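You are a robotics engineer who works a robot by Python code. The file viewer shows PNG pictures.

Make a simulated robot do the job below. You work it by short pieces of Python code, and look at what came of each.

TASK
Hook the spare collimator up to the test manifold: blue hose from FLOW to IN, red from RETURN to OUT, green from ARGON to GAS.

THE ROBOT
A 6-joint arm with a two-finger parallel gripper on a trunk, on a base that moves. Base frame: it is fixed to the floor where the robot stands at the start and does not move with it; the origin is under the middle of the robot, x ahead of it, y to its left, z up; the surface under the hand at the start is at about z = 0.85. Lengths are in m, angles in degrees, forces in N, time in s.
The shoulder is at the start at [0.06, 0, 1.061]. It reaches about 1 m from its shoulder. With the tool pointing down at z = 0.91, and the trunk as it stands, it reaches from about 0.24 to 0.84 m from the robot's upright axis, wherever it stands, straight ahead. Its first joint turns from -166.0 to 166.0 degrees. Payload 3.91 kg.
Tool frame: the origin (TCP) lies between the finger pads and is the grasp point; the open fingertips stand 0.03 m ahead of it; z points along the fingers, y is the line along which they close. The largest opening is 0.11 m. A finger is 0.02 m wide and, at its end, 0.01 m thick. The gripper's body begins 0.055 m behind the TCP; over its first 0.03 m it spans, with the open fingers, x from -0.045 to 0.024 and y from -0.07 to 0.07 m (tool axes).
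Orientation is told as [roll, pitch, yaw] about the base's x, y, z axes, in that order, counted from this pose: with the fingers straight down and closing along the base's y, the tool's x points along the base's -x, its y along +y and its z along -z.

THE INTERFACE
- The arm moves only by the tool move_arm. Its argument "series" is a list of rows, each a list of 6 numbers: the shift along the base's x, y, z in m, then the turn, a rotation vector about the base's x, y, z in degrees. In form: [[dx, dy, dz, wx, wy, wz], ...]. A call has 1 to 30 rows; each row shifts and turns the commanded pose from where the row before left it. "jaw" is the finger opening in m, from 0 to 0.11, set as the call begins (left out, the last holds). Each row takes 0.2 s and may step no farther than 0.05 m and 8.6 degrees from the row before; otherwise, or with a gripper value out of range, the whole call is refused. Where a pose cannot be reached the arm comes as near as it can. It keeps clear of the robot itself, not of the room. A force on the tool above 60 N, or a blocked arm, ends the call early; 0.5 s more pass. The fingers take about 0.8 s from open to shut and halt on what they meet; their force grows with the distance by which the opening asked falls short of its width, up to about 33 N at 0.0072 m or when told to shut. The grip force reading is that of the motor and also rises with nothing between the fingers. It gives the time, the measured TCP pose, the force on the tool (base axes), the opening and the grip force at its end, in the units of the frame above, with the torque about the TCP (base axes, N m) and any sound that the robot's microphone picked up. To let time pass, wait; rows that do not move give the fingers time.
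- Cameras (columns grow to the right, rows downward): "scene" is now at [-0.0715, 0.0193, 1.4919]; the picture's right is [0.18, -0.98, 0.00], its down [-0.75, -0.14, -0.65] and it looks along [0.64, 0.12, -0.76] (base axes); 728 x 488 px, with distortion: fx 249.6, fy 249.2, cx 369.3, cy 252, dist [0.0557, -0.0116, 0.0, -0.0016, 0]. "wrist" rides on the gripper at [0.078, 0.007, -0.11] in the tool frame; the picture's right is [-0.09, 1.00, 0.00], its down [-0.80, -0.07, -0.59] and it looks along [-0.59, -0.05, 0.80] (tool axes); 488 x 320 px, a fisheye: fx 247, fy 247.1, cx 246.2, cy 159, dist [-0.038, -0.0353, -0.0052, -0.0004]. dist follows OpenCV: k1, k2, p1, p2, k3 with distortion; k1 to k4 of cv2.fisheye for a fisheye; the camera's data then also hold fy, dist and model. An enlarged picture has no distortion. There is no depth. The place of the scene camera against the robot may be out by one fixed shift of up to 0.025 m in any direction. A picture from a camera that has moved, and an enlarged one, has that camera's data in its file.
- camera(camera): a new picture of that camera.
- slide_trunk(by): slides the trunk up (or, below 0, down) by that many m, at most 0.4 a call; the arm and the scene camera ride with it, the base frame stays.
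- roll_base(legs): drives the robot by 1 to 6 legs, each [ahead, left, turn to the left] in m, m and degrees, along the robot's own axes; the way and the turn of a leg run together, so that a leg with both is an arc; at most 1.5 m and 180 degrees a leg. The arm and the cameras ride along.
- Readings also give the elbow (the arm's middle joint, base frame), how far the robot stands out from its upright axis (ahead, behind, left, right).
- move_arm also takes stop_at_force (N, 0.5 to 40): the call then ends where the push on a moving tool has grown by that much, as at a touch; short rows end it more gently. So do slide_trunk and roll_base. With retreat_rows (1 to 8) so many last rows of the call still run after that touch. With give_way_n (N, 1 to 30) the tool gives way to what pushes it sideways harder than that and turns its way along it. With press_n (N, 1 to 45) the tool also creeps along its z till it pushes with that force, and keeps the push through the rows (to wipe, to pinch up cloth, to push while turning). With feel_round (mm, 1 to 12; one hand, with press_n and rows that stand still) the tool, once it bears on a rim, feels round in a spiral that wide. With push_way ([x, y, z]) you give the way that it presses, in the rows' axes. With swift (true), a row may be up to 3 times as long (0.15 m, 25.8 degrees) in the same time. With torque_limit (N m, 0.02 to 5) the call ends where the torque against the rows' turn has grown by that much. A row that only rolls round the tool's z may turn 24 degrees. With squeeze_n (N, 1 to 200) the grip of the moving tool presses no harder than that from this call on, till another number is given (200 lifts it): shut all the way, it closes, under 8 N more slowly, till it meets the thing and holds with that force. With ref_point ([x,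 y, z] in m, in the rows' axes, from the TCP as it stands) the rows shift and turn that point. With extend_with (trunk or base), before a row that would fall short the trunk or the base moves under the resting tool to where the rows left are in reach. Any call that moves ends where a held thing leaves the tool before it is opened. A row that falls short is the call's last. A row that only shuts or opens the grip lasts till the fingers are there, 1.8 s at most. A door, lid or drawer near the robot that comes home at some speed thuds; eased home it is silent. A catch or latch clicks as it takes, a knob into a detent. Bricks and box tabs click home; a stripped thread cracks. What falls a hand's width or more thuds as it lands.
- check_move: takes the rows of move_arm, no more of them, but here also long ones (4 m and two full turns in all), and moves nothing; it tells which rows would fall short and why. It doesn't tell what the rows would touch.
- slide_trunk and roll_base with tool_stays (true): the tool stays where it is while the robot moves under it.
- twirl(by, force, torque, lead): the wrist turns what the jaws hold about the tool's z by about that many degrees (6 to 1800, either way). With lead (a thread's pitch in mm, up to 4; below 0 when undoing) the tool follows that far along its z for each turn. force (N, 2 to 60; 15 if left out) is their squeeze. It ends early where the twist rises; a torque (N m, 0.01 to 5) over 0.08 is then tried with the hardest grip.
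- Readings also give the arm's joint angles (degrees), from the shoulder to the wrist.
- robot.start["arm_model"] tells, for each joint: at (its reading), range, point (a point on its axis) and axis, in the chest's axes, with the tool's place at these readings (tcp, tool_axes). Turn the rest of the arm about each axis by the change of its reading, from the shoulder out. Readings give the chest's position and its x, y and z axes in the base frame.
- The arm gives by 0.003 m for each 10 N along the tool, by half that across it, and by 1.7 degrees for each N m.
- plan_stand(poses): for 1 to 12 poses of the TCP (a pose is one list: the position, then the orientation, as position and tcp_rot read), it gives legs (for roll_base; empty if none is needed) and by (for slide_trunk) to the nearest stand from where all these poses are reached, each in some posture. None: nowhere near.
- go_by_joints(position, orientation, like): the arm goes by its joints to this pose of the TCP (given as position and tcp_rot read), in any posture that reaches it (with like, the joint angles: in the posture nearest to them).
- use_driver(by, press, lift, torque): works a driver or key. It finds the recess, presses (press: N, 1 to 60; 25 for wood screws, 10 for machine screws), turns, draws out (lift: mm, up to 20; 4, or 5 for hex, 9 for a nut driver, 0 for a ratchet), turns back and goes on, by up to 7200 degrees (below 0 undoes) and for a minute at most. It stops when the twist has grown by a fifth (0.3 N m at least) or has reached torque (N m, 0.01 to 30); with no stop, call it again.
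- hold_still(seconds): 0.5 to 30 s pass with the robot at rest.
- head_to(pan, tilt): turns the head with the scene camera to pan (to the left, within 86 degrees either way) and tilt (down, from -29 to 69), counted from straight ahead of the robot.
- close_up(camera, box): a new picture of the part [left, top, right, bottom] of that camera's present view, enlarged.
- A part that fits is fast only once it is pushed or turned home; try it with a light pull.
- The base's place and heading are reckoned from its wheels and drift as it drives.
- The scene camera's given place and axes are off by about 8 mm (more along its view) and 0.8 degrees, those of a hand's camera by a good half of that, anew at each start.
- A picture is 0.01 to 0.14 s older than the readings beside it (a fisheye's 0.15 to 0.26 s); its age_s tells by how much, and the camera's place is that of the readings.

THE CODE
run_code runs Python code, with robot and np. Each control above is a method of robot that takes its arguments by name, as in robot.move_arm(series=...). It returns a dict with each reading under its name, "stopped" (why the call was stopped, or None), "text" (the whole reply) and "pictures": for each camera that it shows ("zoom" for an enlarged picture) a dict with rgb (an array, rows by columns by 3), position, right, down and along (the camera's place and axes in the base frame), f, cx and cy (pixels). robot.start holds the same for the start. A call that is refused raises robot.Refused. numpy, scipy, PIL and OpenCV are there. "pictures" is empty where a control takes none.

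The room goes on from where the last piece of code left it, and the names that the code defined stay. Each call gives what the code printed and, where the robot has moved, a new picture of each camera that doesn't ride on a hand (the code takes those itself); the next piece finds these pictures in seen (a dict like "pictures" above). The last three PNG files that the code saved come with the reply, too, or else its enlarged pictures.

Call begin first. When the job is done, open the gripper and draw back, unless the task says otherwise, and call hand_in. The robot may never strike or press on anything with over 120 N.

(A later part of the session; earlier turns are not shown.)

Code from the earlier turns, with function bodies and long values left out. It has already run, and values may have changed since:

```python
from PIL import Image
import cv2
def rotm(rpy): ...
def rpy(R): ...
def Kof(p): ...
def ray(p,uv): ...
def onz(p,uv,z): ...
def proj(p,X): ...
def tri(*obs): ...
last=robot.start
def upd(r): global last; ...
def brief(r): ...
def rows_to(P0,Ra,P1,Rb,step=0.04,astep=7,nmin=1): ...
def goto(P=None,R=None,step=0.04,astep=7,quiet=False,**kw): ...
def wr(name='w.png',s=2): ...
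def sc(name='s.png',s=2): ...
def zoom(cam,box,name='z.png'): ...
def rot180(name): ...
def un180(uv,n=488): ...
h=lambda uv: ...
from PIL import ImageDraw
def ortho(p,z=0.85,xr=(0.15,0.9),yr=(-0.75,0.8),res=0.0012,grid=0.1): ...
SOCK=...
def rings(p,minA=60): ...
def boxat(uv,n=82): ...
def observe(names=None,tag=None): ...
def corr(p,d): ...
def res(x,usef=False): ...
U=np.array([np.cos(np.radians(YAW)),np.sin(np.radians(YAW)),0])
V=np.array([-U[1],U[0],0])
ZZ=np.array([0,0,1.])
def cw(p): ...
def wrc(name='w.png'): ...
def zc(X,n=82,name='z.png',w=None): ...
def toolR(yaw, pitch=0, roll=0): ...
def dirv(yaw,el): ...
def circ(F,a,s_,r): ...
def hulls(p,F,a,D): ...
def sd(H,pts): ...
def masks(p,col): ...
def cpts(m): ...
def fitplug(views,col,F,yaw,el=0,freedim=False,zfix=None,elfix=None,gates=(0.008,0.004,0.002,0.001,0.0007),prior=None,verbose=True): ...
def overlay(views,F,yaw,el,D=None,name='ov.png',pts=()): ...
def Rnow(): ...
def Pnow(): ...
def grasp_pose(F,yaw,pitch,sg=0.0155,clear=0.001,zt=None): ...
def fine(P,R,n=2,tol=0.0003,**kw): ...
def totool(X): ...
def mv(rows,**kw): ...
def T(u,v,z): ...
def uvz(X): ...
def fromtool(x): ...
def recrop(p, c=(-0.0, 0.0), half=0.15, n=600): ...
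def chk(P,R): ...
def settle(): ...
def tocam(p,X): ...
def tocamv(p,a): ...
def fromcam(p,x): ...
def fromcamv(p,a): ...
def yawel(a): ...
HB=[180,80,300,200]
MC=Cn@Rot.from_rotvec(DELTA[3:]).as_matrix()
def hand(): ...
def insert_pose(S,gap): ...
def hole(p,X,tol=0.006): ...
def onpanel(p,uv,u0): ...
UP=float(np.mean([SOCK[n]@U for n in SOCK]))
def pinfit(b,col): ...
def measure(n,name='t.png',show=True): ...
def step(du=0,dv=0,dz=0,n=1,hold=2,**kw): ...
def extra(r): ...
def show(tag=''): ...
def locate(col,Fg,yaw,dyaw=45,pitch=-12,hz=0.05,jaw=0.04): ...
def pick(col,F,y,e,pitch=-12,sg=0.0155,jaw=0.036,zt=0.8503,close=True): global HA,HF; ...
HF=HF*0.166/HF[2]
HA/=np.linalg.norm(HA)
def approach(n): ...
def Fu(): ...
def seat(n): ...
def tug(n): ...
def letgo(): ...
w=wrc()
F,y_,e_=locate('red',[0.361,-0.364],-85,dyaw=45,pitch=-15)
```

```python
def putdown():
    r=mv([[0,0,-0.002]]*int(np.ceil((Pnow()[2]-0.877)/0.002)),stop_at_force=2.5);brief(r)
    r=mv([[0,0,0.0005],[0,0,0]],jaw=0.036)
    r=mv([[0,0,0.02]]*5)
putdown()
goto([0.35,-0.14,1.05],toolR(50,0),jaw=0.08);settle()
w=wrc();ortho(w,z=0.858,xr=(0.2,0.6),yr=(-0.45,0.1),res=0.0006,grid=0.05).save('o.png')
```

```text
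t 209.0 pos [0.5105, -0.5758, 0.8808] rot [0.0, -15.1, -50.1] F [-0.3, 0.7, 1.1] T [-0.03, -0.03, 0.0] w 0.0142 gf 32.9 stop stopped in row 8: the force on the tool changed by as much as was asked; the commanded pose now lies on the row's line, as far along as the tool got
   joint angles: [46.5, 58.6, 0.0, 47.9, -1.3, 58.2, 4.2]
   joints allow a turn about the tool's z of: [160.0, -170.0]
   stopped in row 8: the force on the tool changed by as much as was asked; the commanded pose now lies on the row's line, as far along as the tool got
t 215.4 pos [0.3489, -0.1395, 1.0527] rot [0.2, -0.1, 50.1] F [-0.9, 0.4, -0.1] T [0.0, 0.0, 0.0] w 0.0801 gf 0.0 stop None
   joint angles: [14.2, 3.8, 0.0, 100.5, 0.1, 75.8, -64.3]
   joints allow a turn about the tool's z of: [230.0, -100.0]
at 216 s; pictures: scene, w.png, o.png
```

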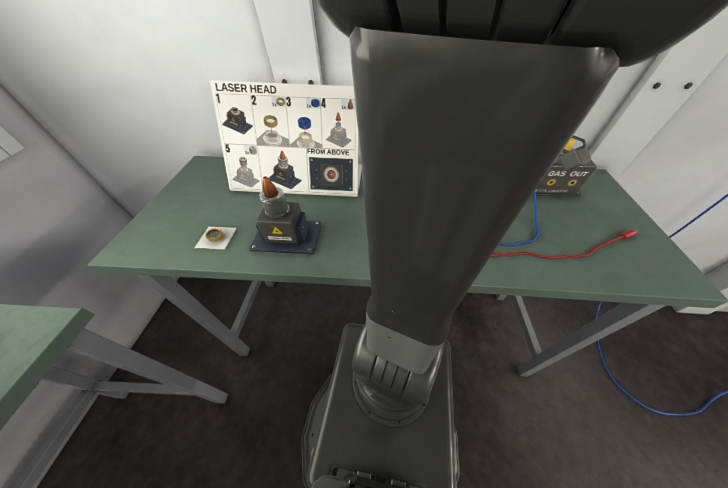

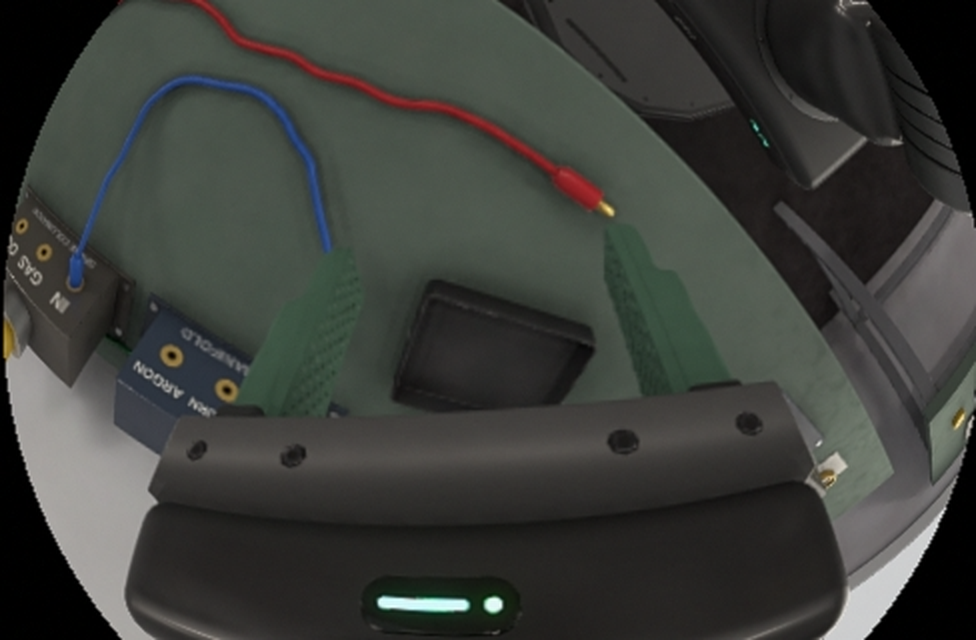

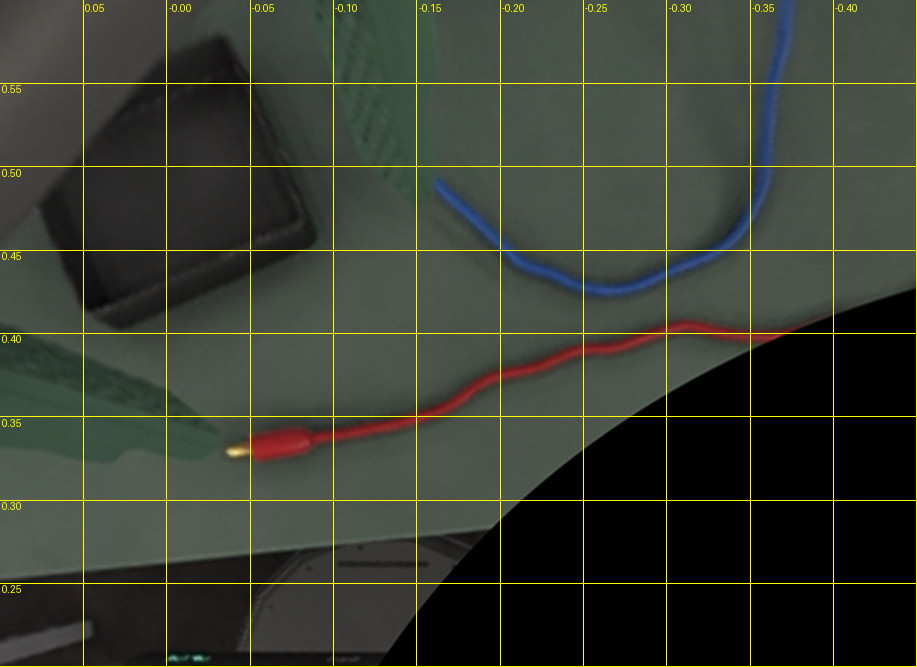

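```python
def pick(col,F,y,e,pitch=-15,sg=0.0155,jaw=0.036,zt=0.8497):
    global HF,HA
    P,R=grasp_pose(F,y,pitch,sg=sg,zt=zt,clear=0.0005)
    goto(P+[0,0,0.02],R,step=0.01,jaw=jaw,quiet=True);settle()
    b=zc(F-dirv(y,0)*0.012,120,None)
    F3,y3,e3,_=fitplug([b],col,F,y,e,zfix=F[2],elfix=e,gates=(0.004,0.002,0.001,0.0007))
    P,R=grasp_pose(F3,y3,pitch,sg=sg,zt=zt,clear=0.0005)
    goto(P+[0,0,0.006],R,step=0.005,quiet=True)
    d=P-Pnow();r=mv([d/4]*4+[[0,0,0]],stop_at_force=3);brief(r)
    if r['stopped']: mv([[0,0,0.0005],[0,0,0]])
    settle()
    b4=cw(zoom('wrist',HB,None))
    F4,y4,e4,_=fitplug([b4],col,F3,y3,e,gates=(0.004,0.002,0.001,0.0007))
    overlay([b4],F4,y4,e4,name='t.png');ims=[np.array(Image.open('t.png'))]
    HF0=tocam(b4,F4);HA0=tocamv(b4,dirv(y4,e4));HF,HA=HF0,HA0;print('before',HF,HA,hand())
    r=mv([[0,0,0]]*3,jaw=0.0);print(r['width'],r['finger_force'],r['ft_force'])
    r=mv([[0,0,0.01]]*3+[[0,0,0]]*2);brief(r)
    b=cw(zoom('wrist',HB,None))
    Fx,yx,ex,_=fitplug([b],col,fromcam(b,HF),*yawel(fromcamv(b,HA)),gates=(0.003,0.002,0.001,0.0007,0.0005))
    HF1=tocam(b,Fx);HA1=tocamv(b,dirv(yx,ex));print('after',HF1,HA1)
    HF=HF1*HF0[2]/HF1[2];at=MC@HA0;at[1]=0.003;HA=MC.T@(at/np.linalg.norm(at));print(hand())
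    overlay([b],fromcam(b,HF),*yawel(fromcamv(b,HA)),name='t.png');ims.append(np.array(Image.open('t.png')))
    Image.fromarray(np.hstack(ims)).save('t.png')
F,y_,e_=locate('red',[0.331,-0.051],97,dyaw=-45,pitch=-15)
assert abs(F[2]-0.8595)<0.003 and abs(e_)<3
pick('red',F,y_,e_)
```

```text
F [ 0.332  -0.0538  0.8626] yaw 99.2 el -1.2 rms 0.24 [(398, 132), (399, 86)] 
t 220.0 pos [0.3328, -0.0727, 0.9321] rot [-0.1, -15.1, 96.9] F [-0.2, 0.2, -0.9] T [0.01, 0.02, 0.0] w 0.04 gf 0.0 stop None
   mean force: [-0.11, -0.23, 0.16]
   joint angles: [12.5, 12.6, 0.0, 112.6, 16.4, 61.0, -118.1]
Traceback (most recent call last):
  File "code44", line 26, in <module>
    assert abs(F[2]-0.8595)<0.003 and abs(e_)<3
           ^^^^^^^^^^^^^^^^^^^^^^^^^^^^^^^^^^^^
AssertionError
at 220 s; pictures: scene, ov.png
```

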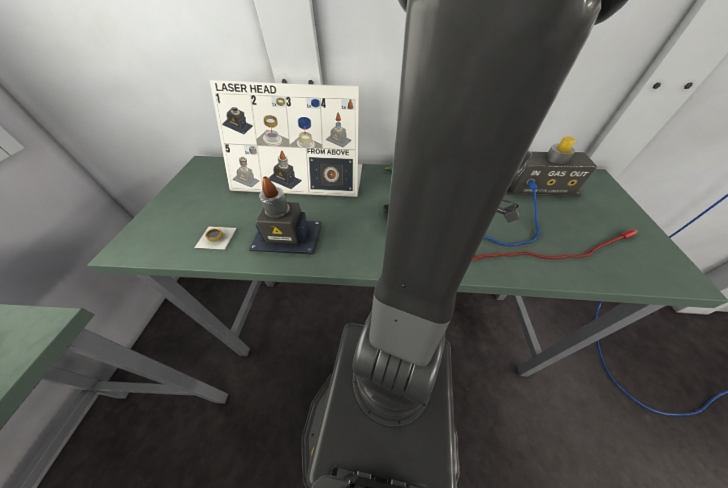

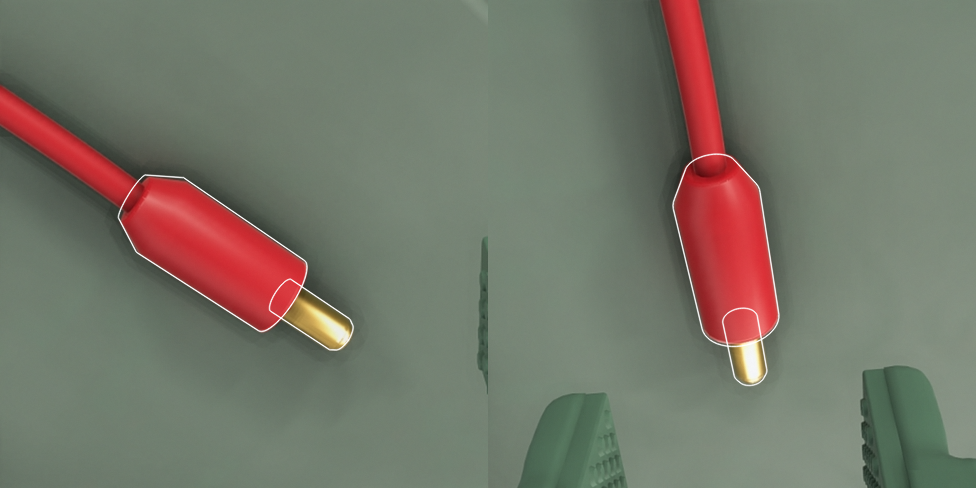

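```python
F[2]=0.8595
pick('red',F,y_,0.0)
```

```text
F [ 0.3309 -0.0523  0.8595] yaw 99.6 el -0.0 rms 0.07 [(408, 79)] 
t 224.2 pos [0.336, -0.0735, 0.8816] rot [0.1, -14.8, 99.4] F [-0.7, 0.5, 1.6] T [0.03, -0.01, 0.0] w 0.036 gf 0.1 stop None
   joint angles: [12.3, 19.8, 0.0, 115.4, 17.6, 51.8, -123.5]
   joints allow a turn about the tool's z of: [290.0, -40.0]
F [ 0.3313 -0.0527  0.8584] yaw 99.6 el -0.1 rms 0.13 [(441, 73)] 
before [-0.0035 -0.0059  0.1656] [0.096  0.6175 0.7808] (array([-0.0157, -0.0003,  0.0263]), array([-0.9665,  0.0019,  0.2567]))
0.0146 32.6 [0.2, 0.0, 0.2]
t 227.1 pos [0.3348, -0.0744, 0.9106] rot [0.1, -14.8, 99.5] F [0.6, 0.7, -0.1] T [0.0, 0.02, 0.03] w 0.0146 gf 33.2 stop None
   mean force: [-0.37, 0.22, -0.07]
   joint angles: [12.3, 15.6, 0.0, 113.6, 16.3, 57.6, -121.4]
   joints allow a turn about the tool's z of: [290.0, -50.0]
F [ 0.3309 -0.0511  0.8883] yaw 99.1 el 0.3 rms 0.16 [(249, 76)] 
after [-0.0028 -0.0056  0.1672] [0.0874 0.6238 0.7767]
(array([-0.0161,  0.0003,  0.0261]), array([-0.9665,  0.003 ,  0.2566]))
at 227 s; pictures: scene, t.png
```

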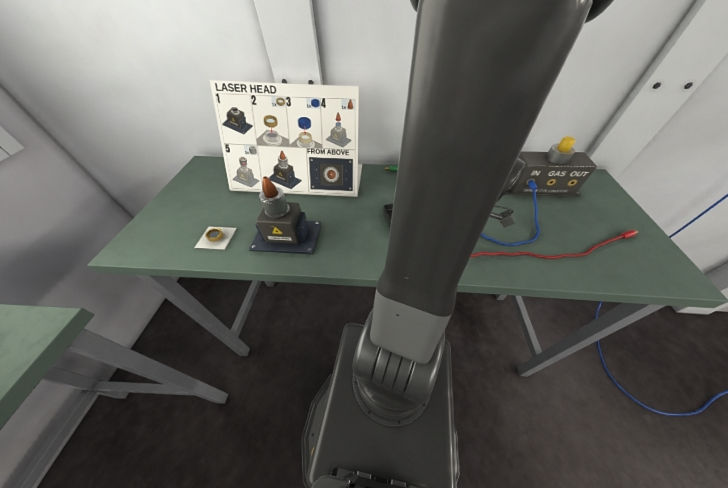

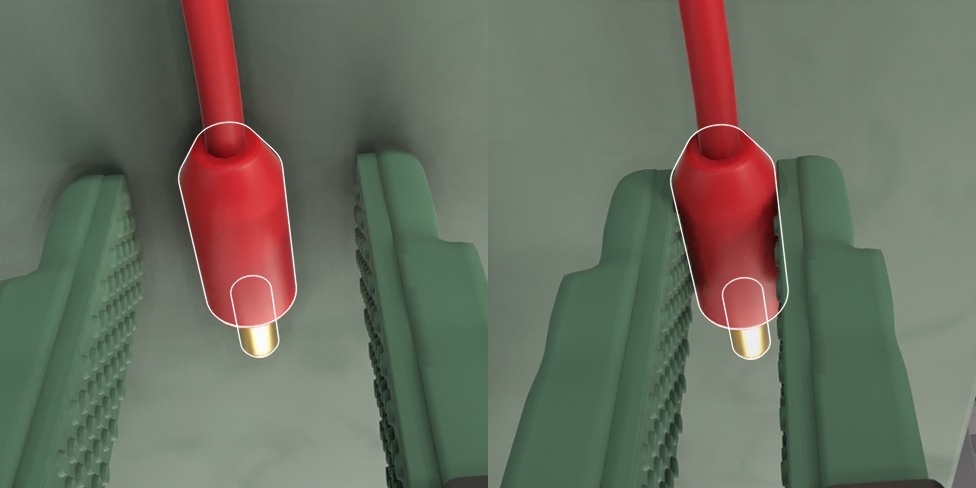

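```python
goto([0.37,-0.09,1.03],toolR(85,-15),step=0.015,astep=5)
goto([0.48,-0.125,1.03],toolR(45,-15),step=0.015,astep=5)
goto([0.56,-0.168,0.97],toolR(6,-15),step=0.015,astep=5)
tip,S=approach('RET');w=wrc()
```

```text
t 229.4 pos [0.3693, -0.0886, 1.0309] rot [0.0, -15.1, 85.3] F [0.6, -0.3, -0.3] T [-0.02, -0.03, -0.02] w 0.0146 gf 33.2 stop None
   joint angles: [14.4, 7.2, 0.0, 99.3, 15.3, 76.4, -103.7]
   joints allow a turn about the tool's z of: [270.0, -60.0]
t 232.4 pos [0.4789, -0.1249, 1.0287] rot [-0.1, -15.4, 45.1] F [-0.2, -0.2, -0.9] T [0.04, -0.01, -0.01] w 0.0146 gf 33.3 stop None
   joint angles: [14.5, 17.2, 0.0, 88.3, 14.3, 67.0, -64.3]
   joints allow a turn about the tool's z of: [230.0, -100.0]
t 234.6 pos [0.5601, -0.1684, 0.972] rot [-0.1, -14.9, 5.7] F [0.5, -0.5, 0.6] T [-0.02, -0.02, 0.03] w 0.0146 gf 32.7 stop None
   joint angles: [13.4, 29.1, 0.0, 83.9, 6.0, 53.0, -22.3]
   joints allow a turn about the tool's z of: [190.0, -150.0]
t 236.2 pos [0.578, -0.17, 0.9215] rot [-0.1, -14.9, 5.7] F [0.1, -0.1, -1.1] T [-0.01, 0.01, 0.0] w 0.0146 gf 32.8 stop None
   joint angles: [13.1, 34.8, 0.0, 84.0, 6.5, 47.1, -22.8]
   joints allow a turn about the tool's z of: [190.0, -150.0]
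tip [ 0.5979 -0.2278  0.8999] dir [6.09 0.02] hole [ 0.6222 -0.227   0.9023] (np.float64(0.0085), 0.849) err mm [24.27  0.86  2.46]
tip [ 0.6098 -0.2275  0.9011] dir [ 5.98 -0.  ] hole [ 0.6222 -0.2266  0.9013] (np.float64(0.0081), 0.981) err mm [12.4   0.92  0.17]
tip [ 0.6167 -0.2272  0.9027] dir [5.93 0.08] hole [ 0.6222 -0.2269  0.9028] (np.float64(0.0089), 0.776) err mm [5.49 0.24 0.11]
 uvz [ 0.5772 -0.2264  0.9245] tipu -0.0067 F [ 0.1 -0.1  0. ] w 0.0146 []
at 240 s; pictures: scene, t1.png, t2.png, w.png
```

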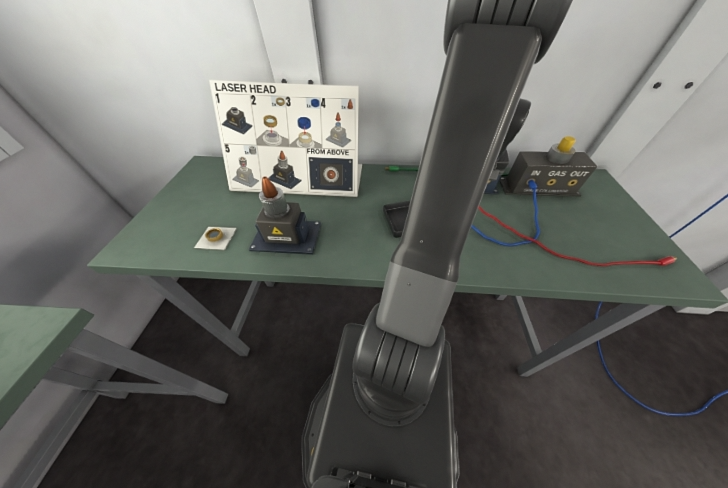

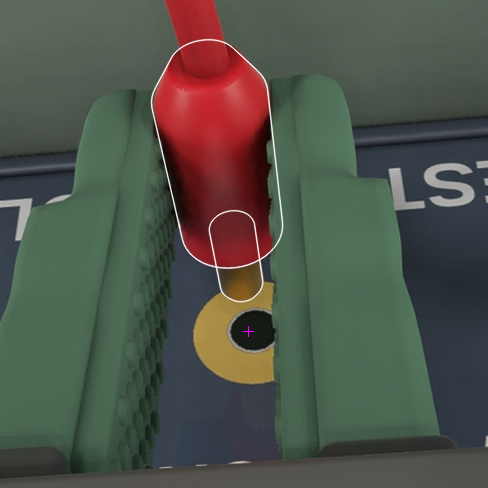

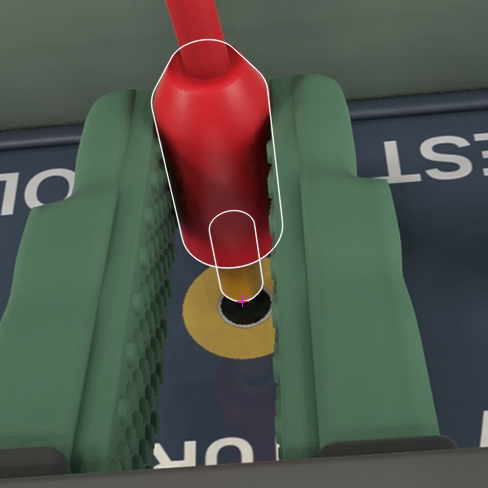

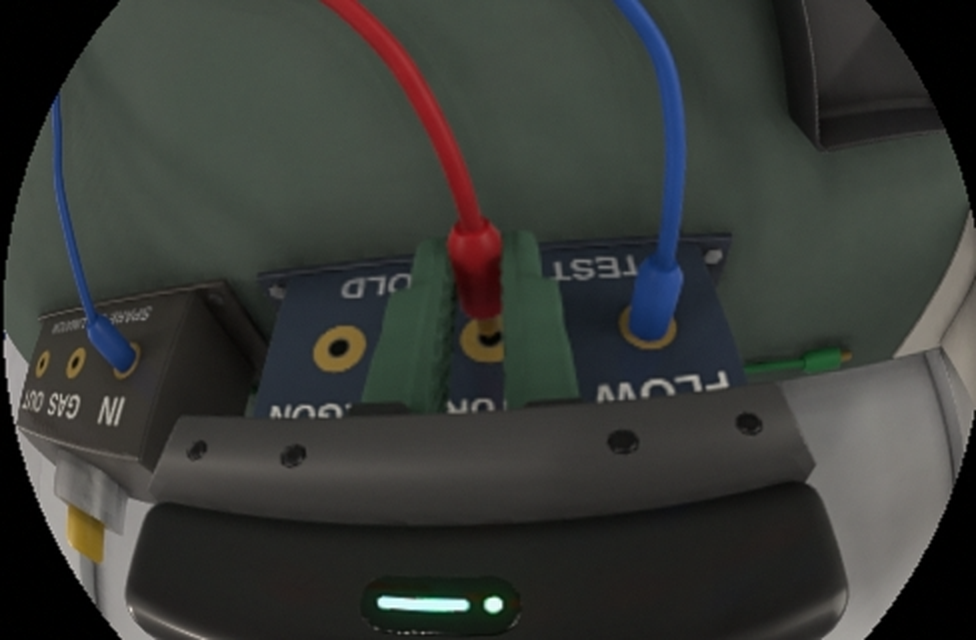

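```python
def tipu(): return fromtool(hand()[0]+hand()[1]*0.016)@U-UP
def feed(n):
    r=step(0.012,0,0,n=12,hold=0,stop_at_force=5);settle();show('feed')
    measure(n,'t0.png')
    return tipu()>0.003 and Fu()[0]>-7
if feed('RET'):
    if seat('RET'): tug('RET')
```

```text
feed uvz [ 0.5889 -0.2263  0.9239] tipu 0.0049 F [-3.7  0.4 -1.8] w 0.0146 []
tip [ 0.627  -0.2278  0.9013] dir [ 6.11 -0.42] hole None None err mm None
 uvz [ 0.5915 -0.226   0.9226] tipu 0.0075 F [-3.6  0.7 -0.7] w 0.0146 []
 uvz [ 0.5942 -0.2274  0.9233] tipu 0.0102 F [-5.5  0.7 -1.3] w 0.0146 []
 uvz [ 0.595  -0.227   0.9229] tipu 0.0109 F [-8.7  0.8 -0.7] w 0.0146 []
 uvz [ 0.596  -0.2261  0.9235] tipu 0.0119 F [-11.2   1.1  -0.6] w 0.0146 []
 uvz [ 0.599  -0.2264  0.924 ] tipu 0.0149 F [-11.    0.8  -0.8] w 0.0146 []
 uvz [ 0.601  -0.2273  0.9235] tipu 0.0169 F [-12.2   1.3  -0.1] w 0.0146 ['heard: snap']
snapped True
tip [ 0.6389 -0.2268  0.9   ] dir [ 6.17 -0.67] hole None None err mm None
back uvz [ 0.601  -0.2273  0.9234] tipu 0.0169 F [-10.4   1.1  -0.4] w 0.0146 []
back uvz [ 0.6009 -0.2273  0.9234] tipu 0.0168 F [-8.   1.2 -0.3] w 0.0146 []
back uvz [ 0.6009 -0.2273  0.9234] tipu 0.0169 F [-5.4  0.9 -2.5] w 0.0146 []
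back uvz [ 0.6008 -0.2273  0.9233] tipu 0.0168 F [-0.3  1.5 -3.3] w 0.0146 []
back uvz [ 0.6007 -0.2273  0.9232] tipu 0.0168 F [ 3.2 -0.  -4.6] w 0.0146 []
tip [ 0.6384 -0.2273  0.9016] dir [ 6.08 -0.15] hole None None err mm None
relax uvz [ 0.6008 -0.2273  0.9232] tipu 0.0169 F [ 0.9  2.1 -3.7] w 0.0146 []
relax uvz [ 0.6008 -0.2273  0.9233] tipu 0.0168 F [-2.2  1.9 -2.6] w 0.0146 []
at 255 s; pictures: scene, t0.png, t1.png, t2.png
```

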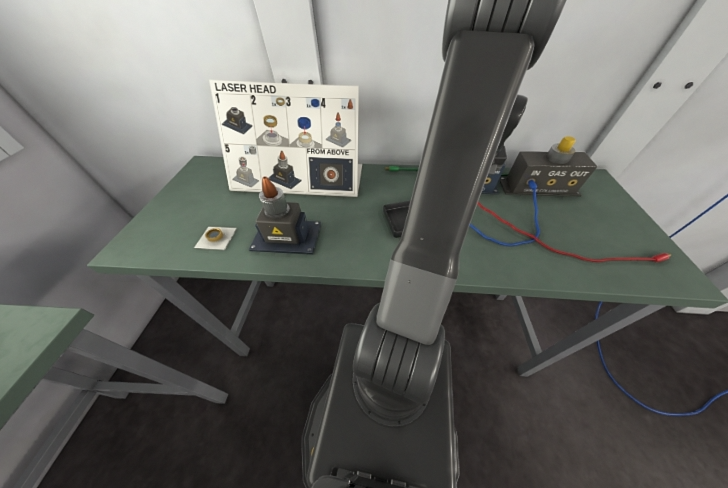

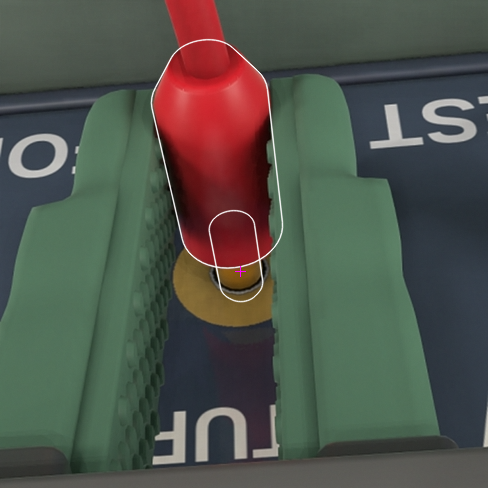

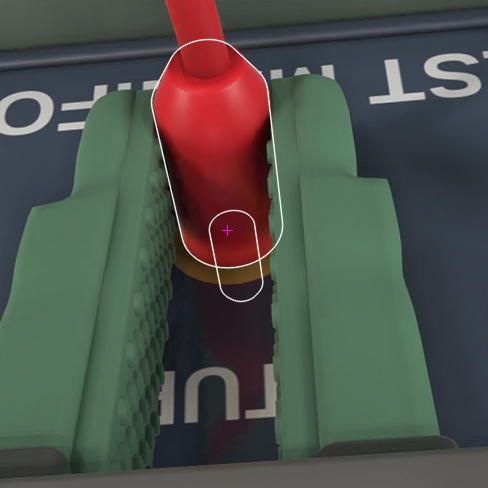

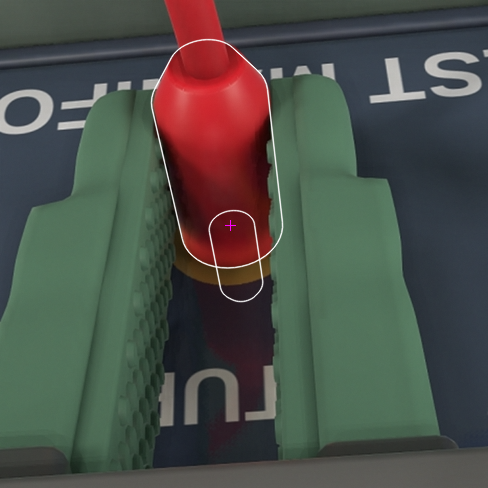

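```python
letgo()
goto([0.44,-0.56,1.04],toolR(-50,-5),jaw=0.08);settle()
w=wrc();ortho(w,z=0.858,xr=(0.25,0.7),yr=(-0.78,-0.25),res=0.0006,grid=0.05).save('o.png')
```

```text
open uvz [ 0.6006 -0.2271  0.9236] tipu 0.0166 F [-0.   0.6 -0.3] w 0.0356 []
t 261.7 pos [0.4407, -0.5594, 1.0397] rot [-0.2, -5.1, -49.8] F [-0.2, 0.6, 0.0] T [0.01, 0.03, -0.01] w 0.08 gf 0.1 stop None
   joint angles: [50.1, 48.8, 0.0, 39.4, -0.3, 86.5, -0.2]
   joints allow a turn about the tool's z of: [170.0, -170.0]
at 262 s; pictures: scene, w.png, o.png
```

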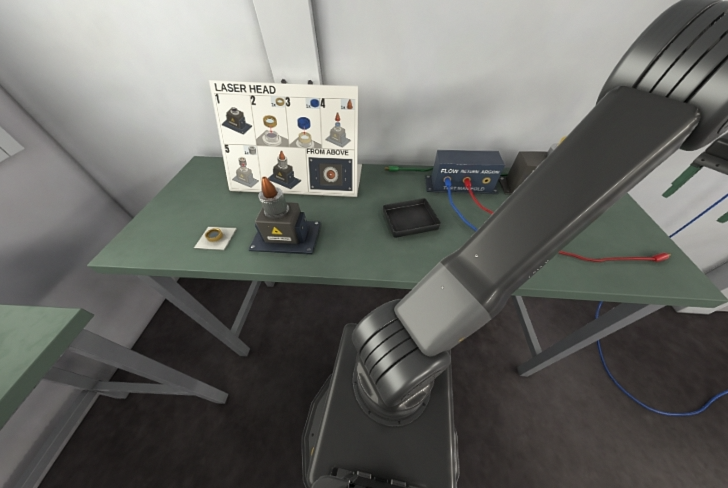

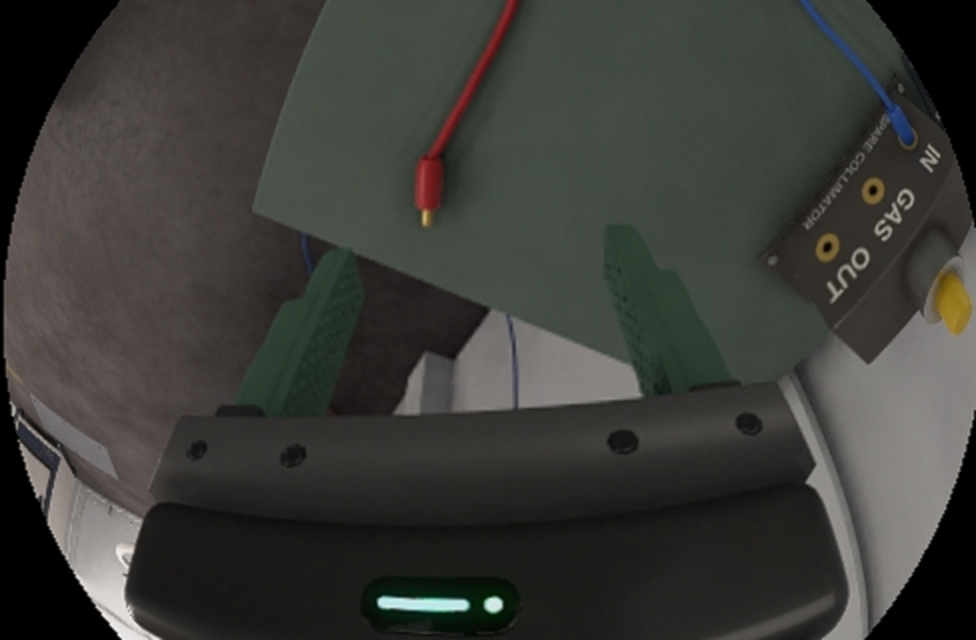

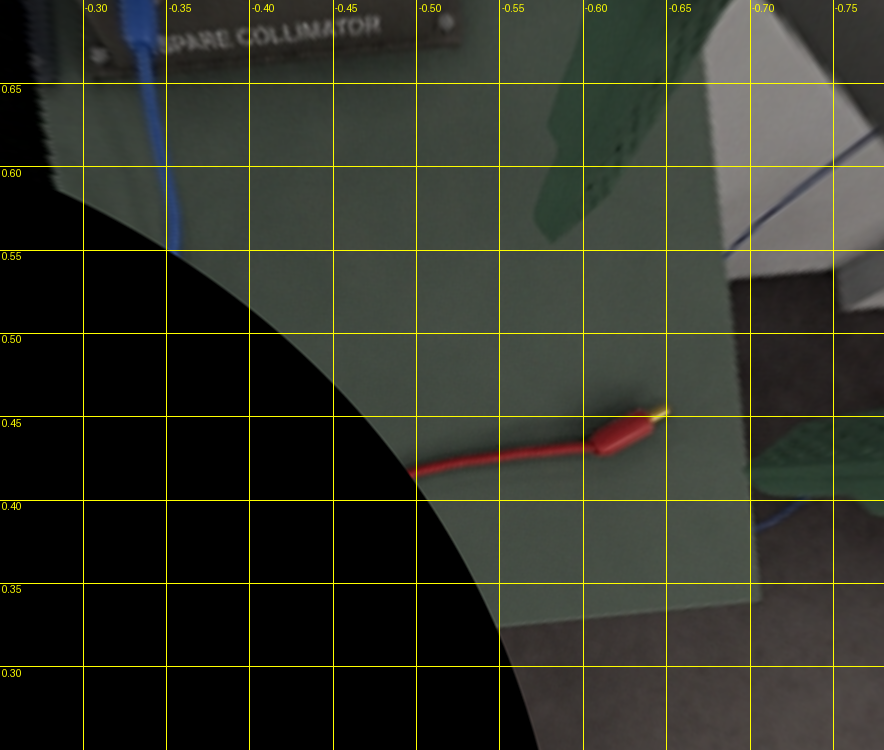

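```python
P,R=insert_pose(SOCK['OUT'],-0.03);chk(P,R)
F,y_,e_=locate('red',[0.448,-0.638],-59,dyaw=45,pitch=-15)
```

```text
every row is in reach
F [ 0.4491 -0.6348  0.8588] yaw -61.9 el 0.8 rms 0.23 [(368, 116), (417, 95)] 
t 266.6 pos [0.4383, -0.6198, 0.9335] rot [-0.1, -15.1, -58.8] F [0.8, -0.6, 0.3] T [-0.01, 0.0, 0.0] w 0.0401 gf 0.1 stop None
   mean force: [-0.27, 0.15, -0.28]
   joint angles: [53.0, 55.0, 0.0, 46.5, -1.7, 63.4, 6.3]
at 267 s; pictures: scene, ov.png
```

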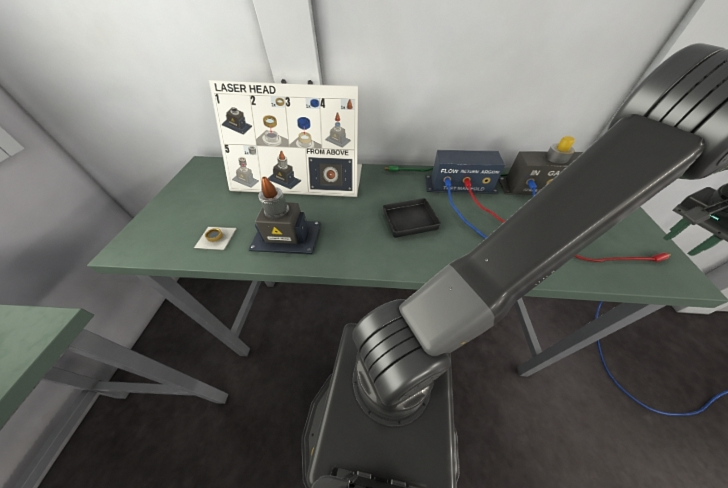

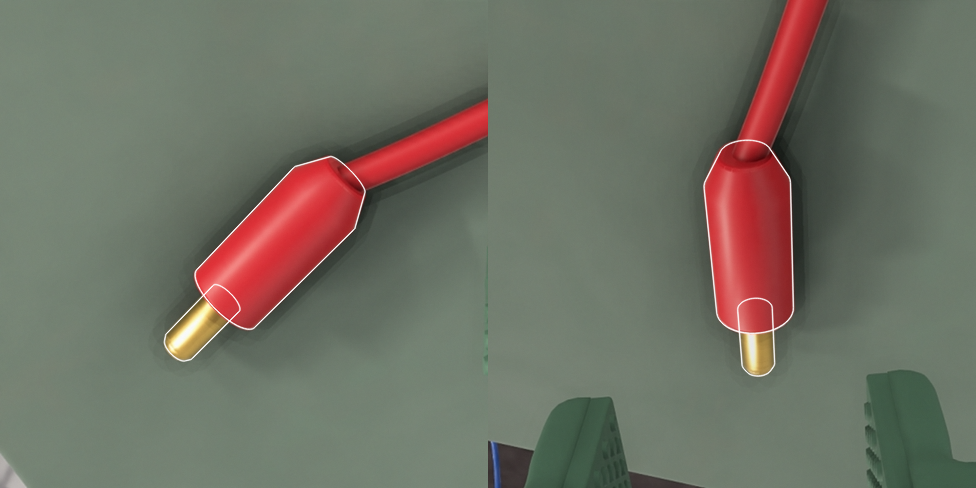

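```python
F[2]=0.8595
pick('red',F,y_,0.0)
assert 0.012<last['width']<0.017
goto(T(0.46,-0.61,0.95),toolR(-25,-15),step=0.015,astep=5)
goto(T(0.53,-0.545,0.94),toolR(3,-15),step=0.015,astep=5)
tip,S=approach('OUT');w=wrc()
```

```text
F [ 0.4474 -0.634   0.8595] yaw -61.8 el 0.0 rms 0.09 [(408, 82)] 
t 270.4 pos [0.4366, -0.6145, 0.882] rot [0.0, -15.2, -62.0] F [0.4, 1.2, 2.1] T [0.06, -0.06, 0.03] w 0.0364 gf 0.0 stop None
   joint angles: [52.6, 57.2, 0.0, 51.1, -3.2, 56.5, 11.0]
   joints allow a turn about the tool's z of: [160.0, -180.0]
F [ 0.4484 -0.6342  0.8597] yaw -61.7 el -0.5 rms 0.13 [(419, 71)] 
before [-0.0015 -0.0058  0.1653] [0.0999 0.6061 0.7891] (array([-0.0158,  0.0016,  0.026 ]), array([-0.9628,  0.0062,  0.2702]))
0.0146 32.8 [0.5, -0.6, 1.7]
t 273.2 pos [0.4377, -0.6144, 0.9108] rot [-0.1, -15.2, -62.1] F [-0.2, -0.5, -0.4] T [0.01, 0.04, 0.02] w 0.0146 gf 33.0 stop None
   mean force: [-0.49, -0.03, 0.45]
   joint angles: [52.6, 55.4, 0.0, 49.3, -3.0, 60.2, 10.7]
   joints allow a turn about the tool's z of: [160.0, -180.0]
F [ 0.4488 -0.6351  0.8881] yaw -61.9 el -0.6 rms 0.17 [(234, 73)] 
after [-0.0029 -0.0063  0.1672] [0.0964 0.6047 0.7906]
(array([-0.0153,  0.0003,  0.0263]), array([-0.9628,  0.003 ,  0.2702]))
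t 275.3 pos [0.5181, -0.56, 0.9506] rot [0.3, -15.2, -25.1] F [-0.6, 0.1, 0.3] T [0.0, 0.0, 0.0] w 0.0146 gf 33.4 stop None
   joint angles: [47.2, 54.6, 0.0, 42.9, 6.2, 68.5, -23.7]
   joints allow a turn about the tool's z of: [190.0, -140.0]
t 277.2 pos [0.5818, -0.4882, 0.9402] rot [-0.2, -15.1, 2.9] F [0.4, -0.8, -0.6] T [0.01, -0.03, -0.04] w 0.0146 gf 33.0 stop None
   joint angles: [40.8, 55.3, 0.0, 42.5, 10.7, 71.3, -46.2]
   joints allow a turn about the tool's z of: [210.0, -120.0]
t 278.4 pos [0.6125, -0.4775, 0.9228] rot [0.0, -15.6, 5.6] F [-0.1, 0.7, 0.1] T [0.02, 0.01, 0.01] w 0.0146 gf 33.8 stop None
   joint angles: [38.9, 58.3, 0.0, 39.2, 11.5, 71.6, -47.3]
   joints allow a turn about the tool's z of: [220.0, -120.0]
tip [ 0.5974 -0.5379  0.9011] dir [ 5.92 -0.18] hole [ 0.6222 -0.537   0.9031] (np.float64(0.0104), 0.695) err mm [24.74  0.97  2.02]
tip [ 0.6102 -0.5369  0.9026] dir [ 5.84 -0.16] hole [ 0.6222 -0.5368  0.9017] (np.float64(0.0083), 0.997) err mm [12.02  0.12 -0.88]
tip [ 0.6169 -0.5368  0.9039] dir [ 5.95 -0.19] hole [ 0.6222 -0.5366  0.9045] (np.float64(0.0089), 0.832) err mm [5.29 0.19 0.57]
 uvz [ 0.5795 -0.5373  0.9248] tipu -0.0049 F [-0.   0.4 -0.5] w 0.0146 []
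at 282 s; pictures: scene, t1.png, t2.png, w.png
```

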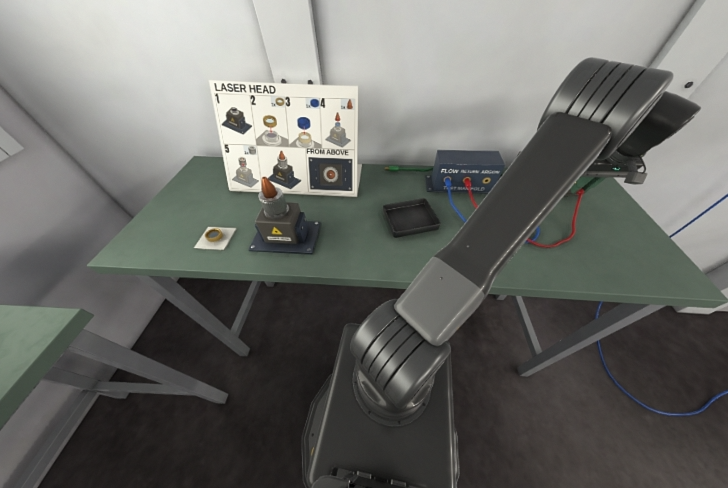

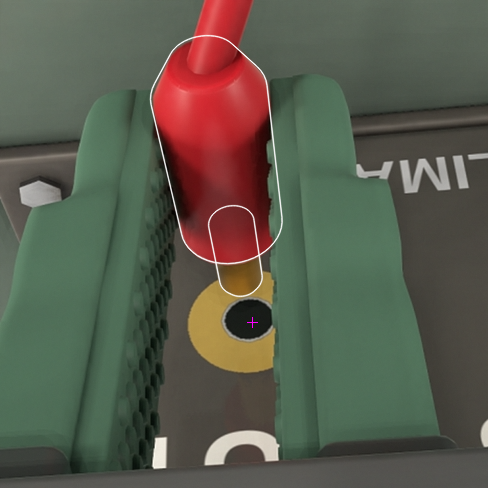

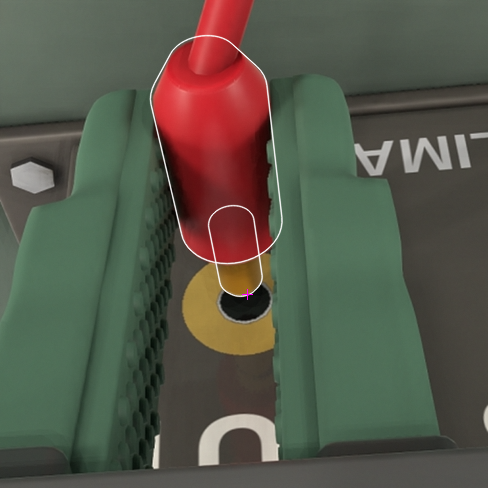

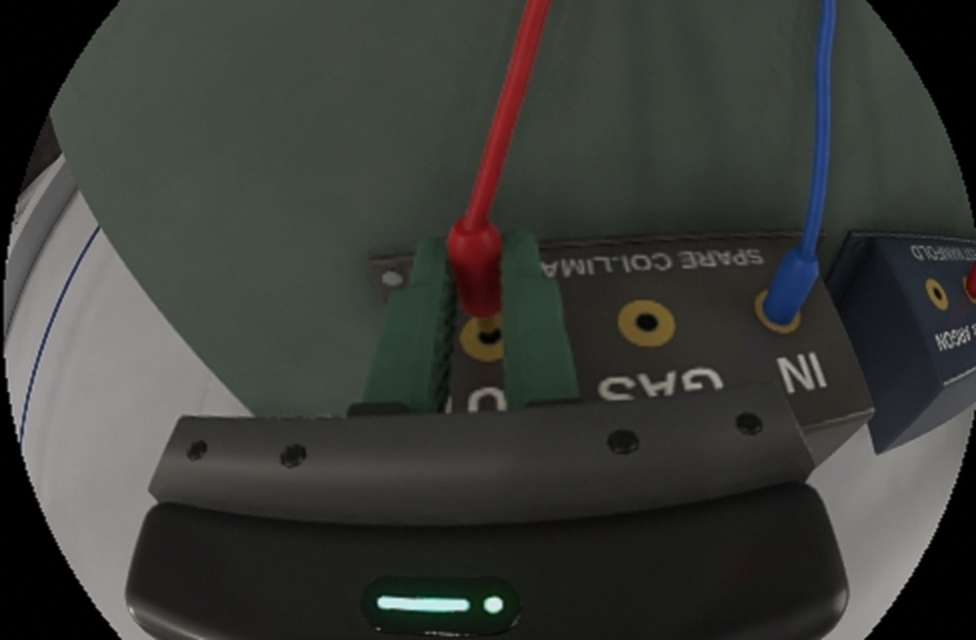

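```python
if feed('OUT'):
    if seat('OUT'): tug('OUT')
```

```text
feed uvz [ 0.5911 -0.5377  0.9256] tipu 0.0065 F [-3.2  0.5 -2.5] w 0.0146 []
tip [ 0.6295 -0.5368  0.9026] dir [ 5.97 -0.5 ] hole None None err mm None
 uvz [ 0.5927 -0.5375  0.9243] tipu 0.0083 F [-3.7  0.3 -1.1] w 0.0146 []
 uvz [ 0.5951 -0.5367  0.9246] tipu 0.0106 F [-3.5  0.8 -1. ] w 0.0146 []
 uvz [ 0.5962 -0.5371  0.9245] tipu 0.0116 F [-6.8  1.3 -2.5] w 0.0146 []
 uvz [ 0.5967 -0.5366  0.9242] tipu 0.0121 F [-10.1   2.9  -0. ] w 0.0146 []
 uvz [ 0.5982 -0.5359  0.9243] tipu 0.0135 F [-13.6   2.4   0.5] w 0.0146 []
 uvz [ 0.6008 -0.5369  0.9233] tipu 0.0162 F [-10.5  -0.5  -0.1] w 0.0146 ['heard: snap']
snapped True
home uvz [ 0.6009 -0.5369  0.9234] tipu 0.0163 F [-13.7  -0.5  -0.3] w 0.0146 []
tip [ 0.6399 -0.536   0.901 ] dir [ 5.9  -0.86] hole None None err mm None
back uvz [ 0.6009 -0.5369  0.9234] tipu 0.0163 F [-14.1  -0.7  -0.7] w 0.0146 []
back uvz [ 0.6009 -0.5369  0.9234] tipu 0.0163 F [-11.8  -1.1   0. ] w 0.0146 []
back uvz [ 0.6008 -0.5368  0.9232] tipu 0.0163 F [-7.4 -1.4  0.2] w 0.0146 []
back uvz [ 0.6007 -0.5367  0.9231] tipu 0.0163 F [-4.  -2.7 -0.6] w 0.0146 []
back uvz [ 0.6006 -0.5366  0.9231] tipu 0.0163 F [-2.1 -4.  -1.3] w 0.0146 []
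back uvz [ 0.6007 -0.5365  0.923 ] tipu 0.0163 F [ 1.3 -4.3 -1. ] w 0.0146 []
back uvz [ 0.6006 -0.5365  0.9229] tipu 0.0163 F [ 6.1 -5.2 -1.7] w 0.0146 []
tip [ 0.6404 -0.5374  0.9018] dir [5.61 0.21] hole None None err mm None
relax uvz [ 0.6006 -0.5365  0.9229] tipu 0.0163 F [ 5.  -4.5 -1.6] w 0.0146 []
relax uvz [ 0.6006 -0.5365  0.923 ] tipu 0.0162 F [ 1.6 -4.2 -1.3] w 0.0146 []
relax uvz [ 0.6006 -0.5366  0.9231] tipu 0.0163 F [-2.2 -1.2 -0.8] w 0.0146 []
at 301 s; pictures: scene, t0.png, t1.png, t2.png
```

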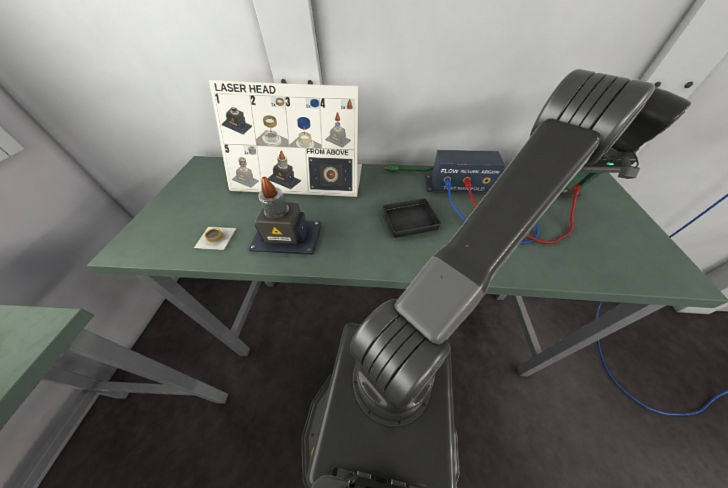

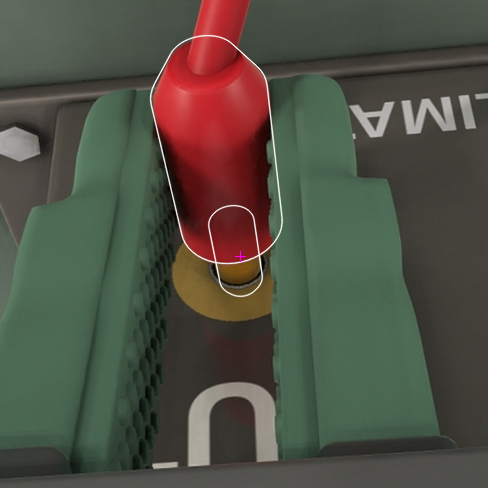

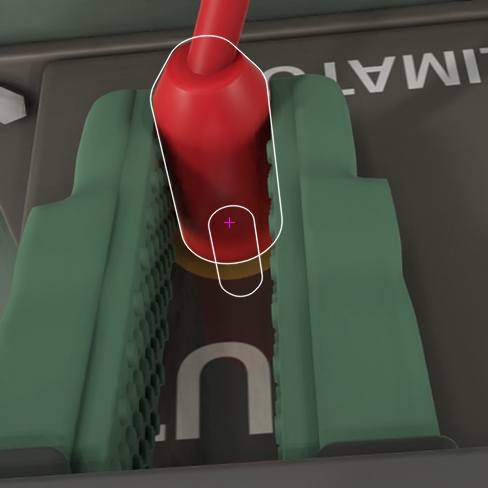

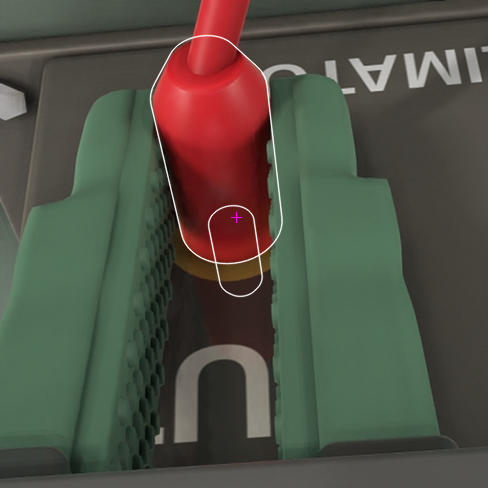

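```python
letgo()
goto(T(0.55,-0.25,1.10),toolR(6,0),jaw=0.11)
r=upd(robot.slide_trunk(by=0.10,tool_stays=True));print(r['chest position'])
goto(T(0.60,-0.2,1.11),toolR(-84,0))
if chk(T(0.695,-0.2,1.11),toolR(-84,0)):
    goto(T(0.695,-0.2,1.11),toolR(-84,0),step=0.015,stop_at_force=5);settle()
    Wg1=wrc('w1.png');Zg1=cw(zoom('wrist',[150,0,350,200],'z1.png'))
```

```text
open uvz [ 0.6022 -0.5339  0.9231] tipu 0.0179 F [-1.9 -0.7 -0.2] w 0.0355 []
t 306.4 pos [0.5728, -0.193, 1.1002] rot [-0.1, 0.0, 6.1] F [0.6, 0.0, 0.4] T [-0.03, 0.0, -0.01] w 0.11 gf 0.0 stop None
   joint angles: [13.7, 31.6, 0.0, 58.4, -0.2, 89.9, -19.8]
   joints allow a turn about the tool's z of: [190.0, -150.0]
[0.0002, -0.0004, 1.0633]
t 311.7 pos [0.6157, -0.1374, 1.1106] rot [0.0, -0.1, -84.1] F [0.0, 0.1, 1.0] T [-0.01, 0.02, 0.0] w 0.11 gf 0.1 stop None
   joint angles: [7.4, 37.7, 0.0, 63.1, -0.1, 79.1, 76.8]
   joints allow a turn about the tool's z of: [90.0, -240.0]
every row is in reach
t 316.1 pos [0.7111, -0.1292, 1.1091] rot [-0.1, -0.1, -84.2] F [-0.5, -0.4, 0.3] T [0.01, 0.03, 0.0] w 0.11 gf 0.1 stop None
   joint angles: [5.6, 50.5, 0.0, 40.8, -0.1, 88.6, 78.5]
   joints allow a turn about the tool's z of: [90.0, -250.0]
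at 317 s; pictures: scene, w1.png, z1.png
```

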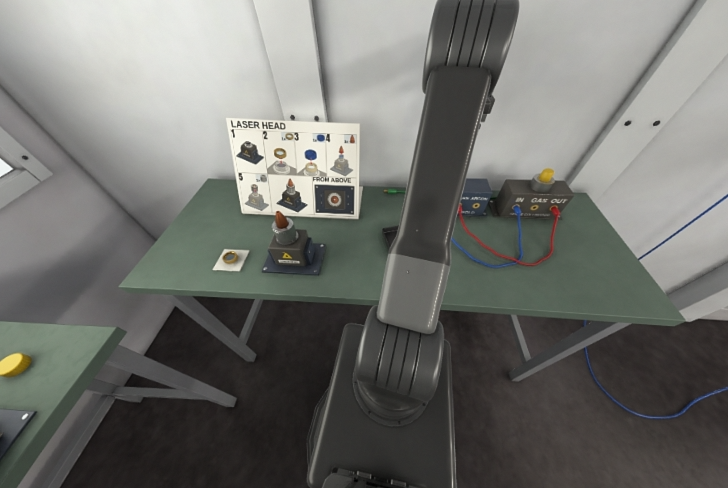

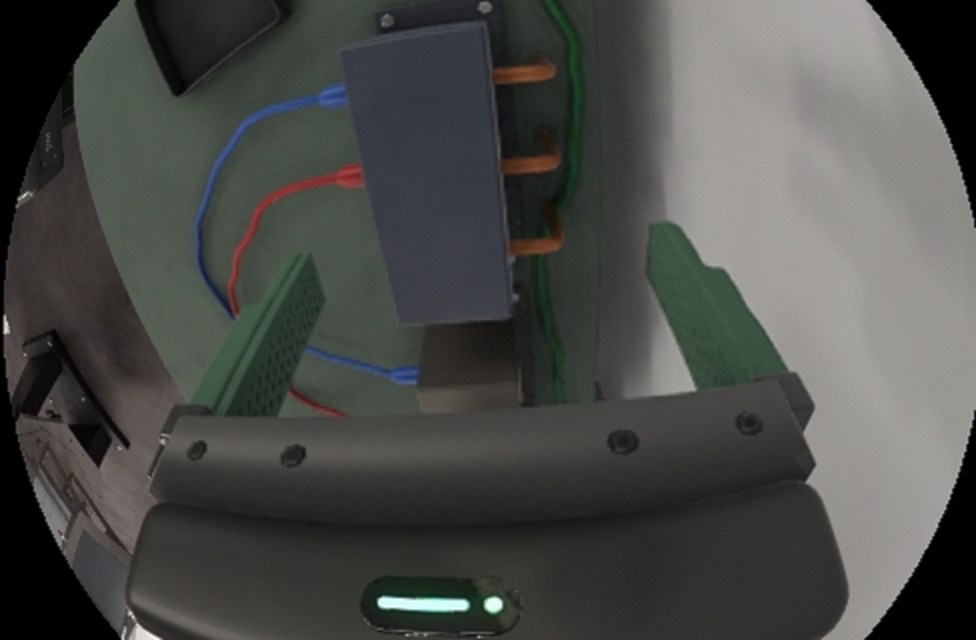

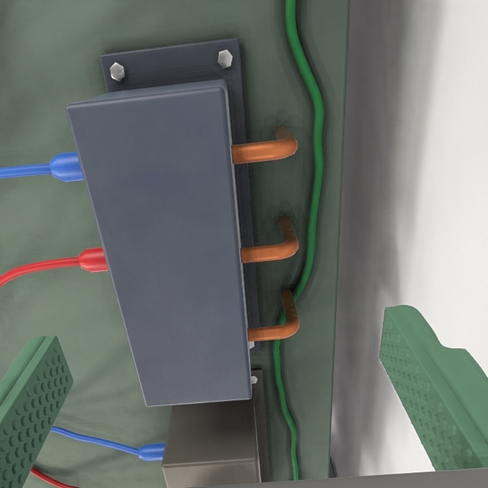

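```python
def orthoT(p,z=0.853,ur=(0.55,0.85),vr=(-0.7,0.2),res=0.0007,grid=0.05):
    us=np.arange(ur[1],ur[0],-res);vs=np.arange(vr[1],vr[0],-res)
    A,B=np.meshgrid(us,vs,indexing='ij');P=(A[...,None]*U+B[...,None]*V+ZZ*z).reshape(-1,3)
    uv=proj(p,P).reshape(len(us),len(vs),2).astype(np.float32)
    fr=((P-p['position'])@p['along']).reshape(A.shape)>0.01
    im=cv2.remap(p['rgb'],uv[...,0],uv[...,1],cv2.INTER_CUBIC);im[~fr]=0
    I=Image.fromarray(im);d=ImageDraw.Draw(I)
    for x in np.arange(np.ceil(ur[0]/grid)*grid,ur[1],grid):
        v=(ur[1]-x)/res;d.line([(0,v),(I.width,v)],fill=(160,160,0),width=1);d.text((2,v),'%.2f'%x,fill=(255,255,0))
    for y in np.arange(np.ceil(vr[0]/grid)*grid,vr[1],grid):
        u=(vr[1]-y)/res;d.line([(u,0),(u,I.height)],fill=(160,160,0),width=1);d.text((u+2,2),'%.2f'%y,fill=(255,255,0))
    return I
if chk(T(0.695,-0.38,1.10),toolR(-84,-5)):
    goto(T(0.695,-0.38,1.10),toolR(-84,-5),step=0.015);settle()
Wg2=wrc('w2.png');Zg2=cw(zoom('wrist',[170,20,350,200],'z2.png'))
Image.fromarray(np.vstack([np.array(orthoT(Wg1)),np.array(orthoT(Wg2))])).save('o.png')
```

```text
every row is in reach
t 319.4 pos [0.7309, -0.3093, 1.1008] rot [-0.2, -4.8, -83.4] F [0.3, 0.5, 0.8] T [-0.03, 0.01, 0.01] w 0.11 gf 0.0 stop None
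   joint angles: [18.4, 63.5, 0.0, 18.3, -4.5, 96.2, 64.5]
   joints allow a turn about the tool's z of: [100.0, -230.0]
at 320 s; pictures: scene, w2.png, z2.png, o.png
```

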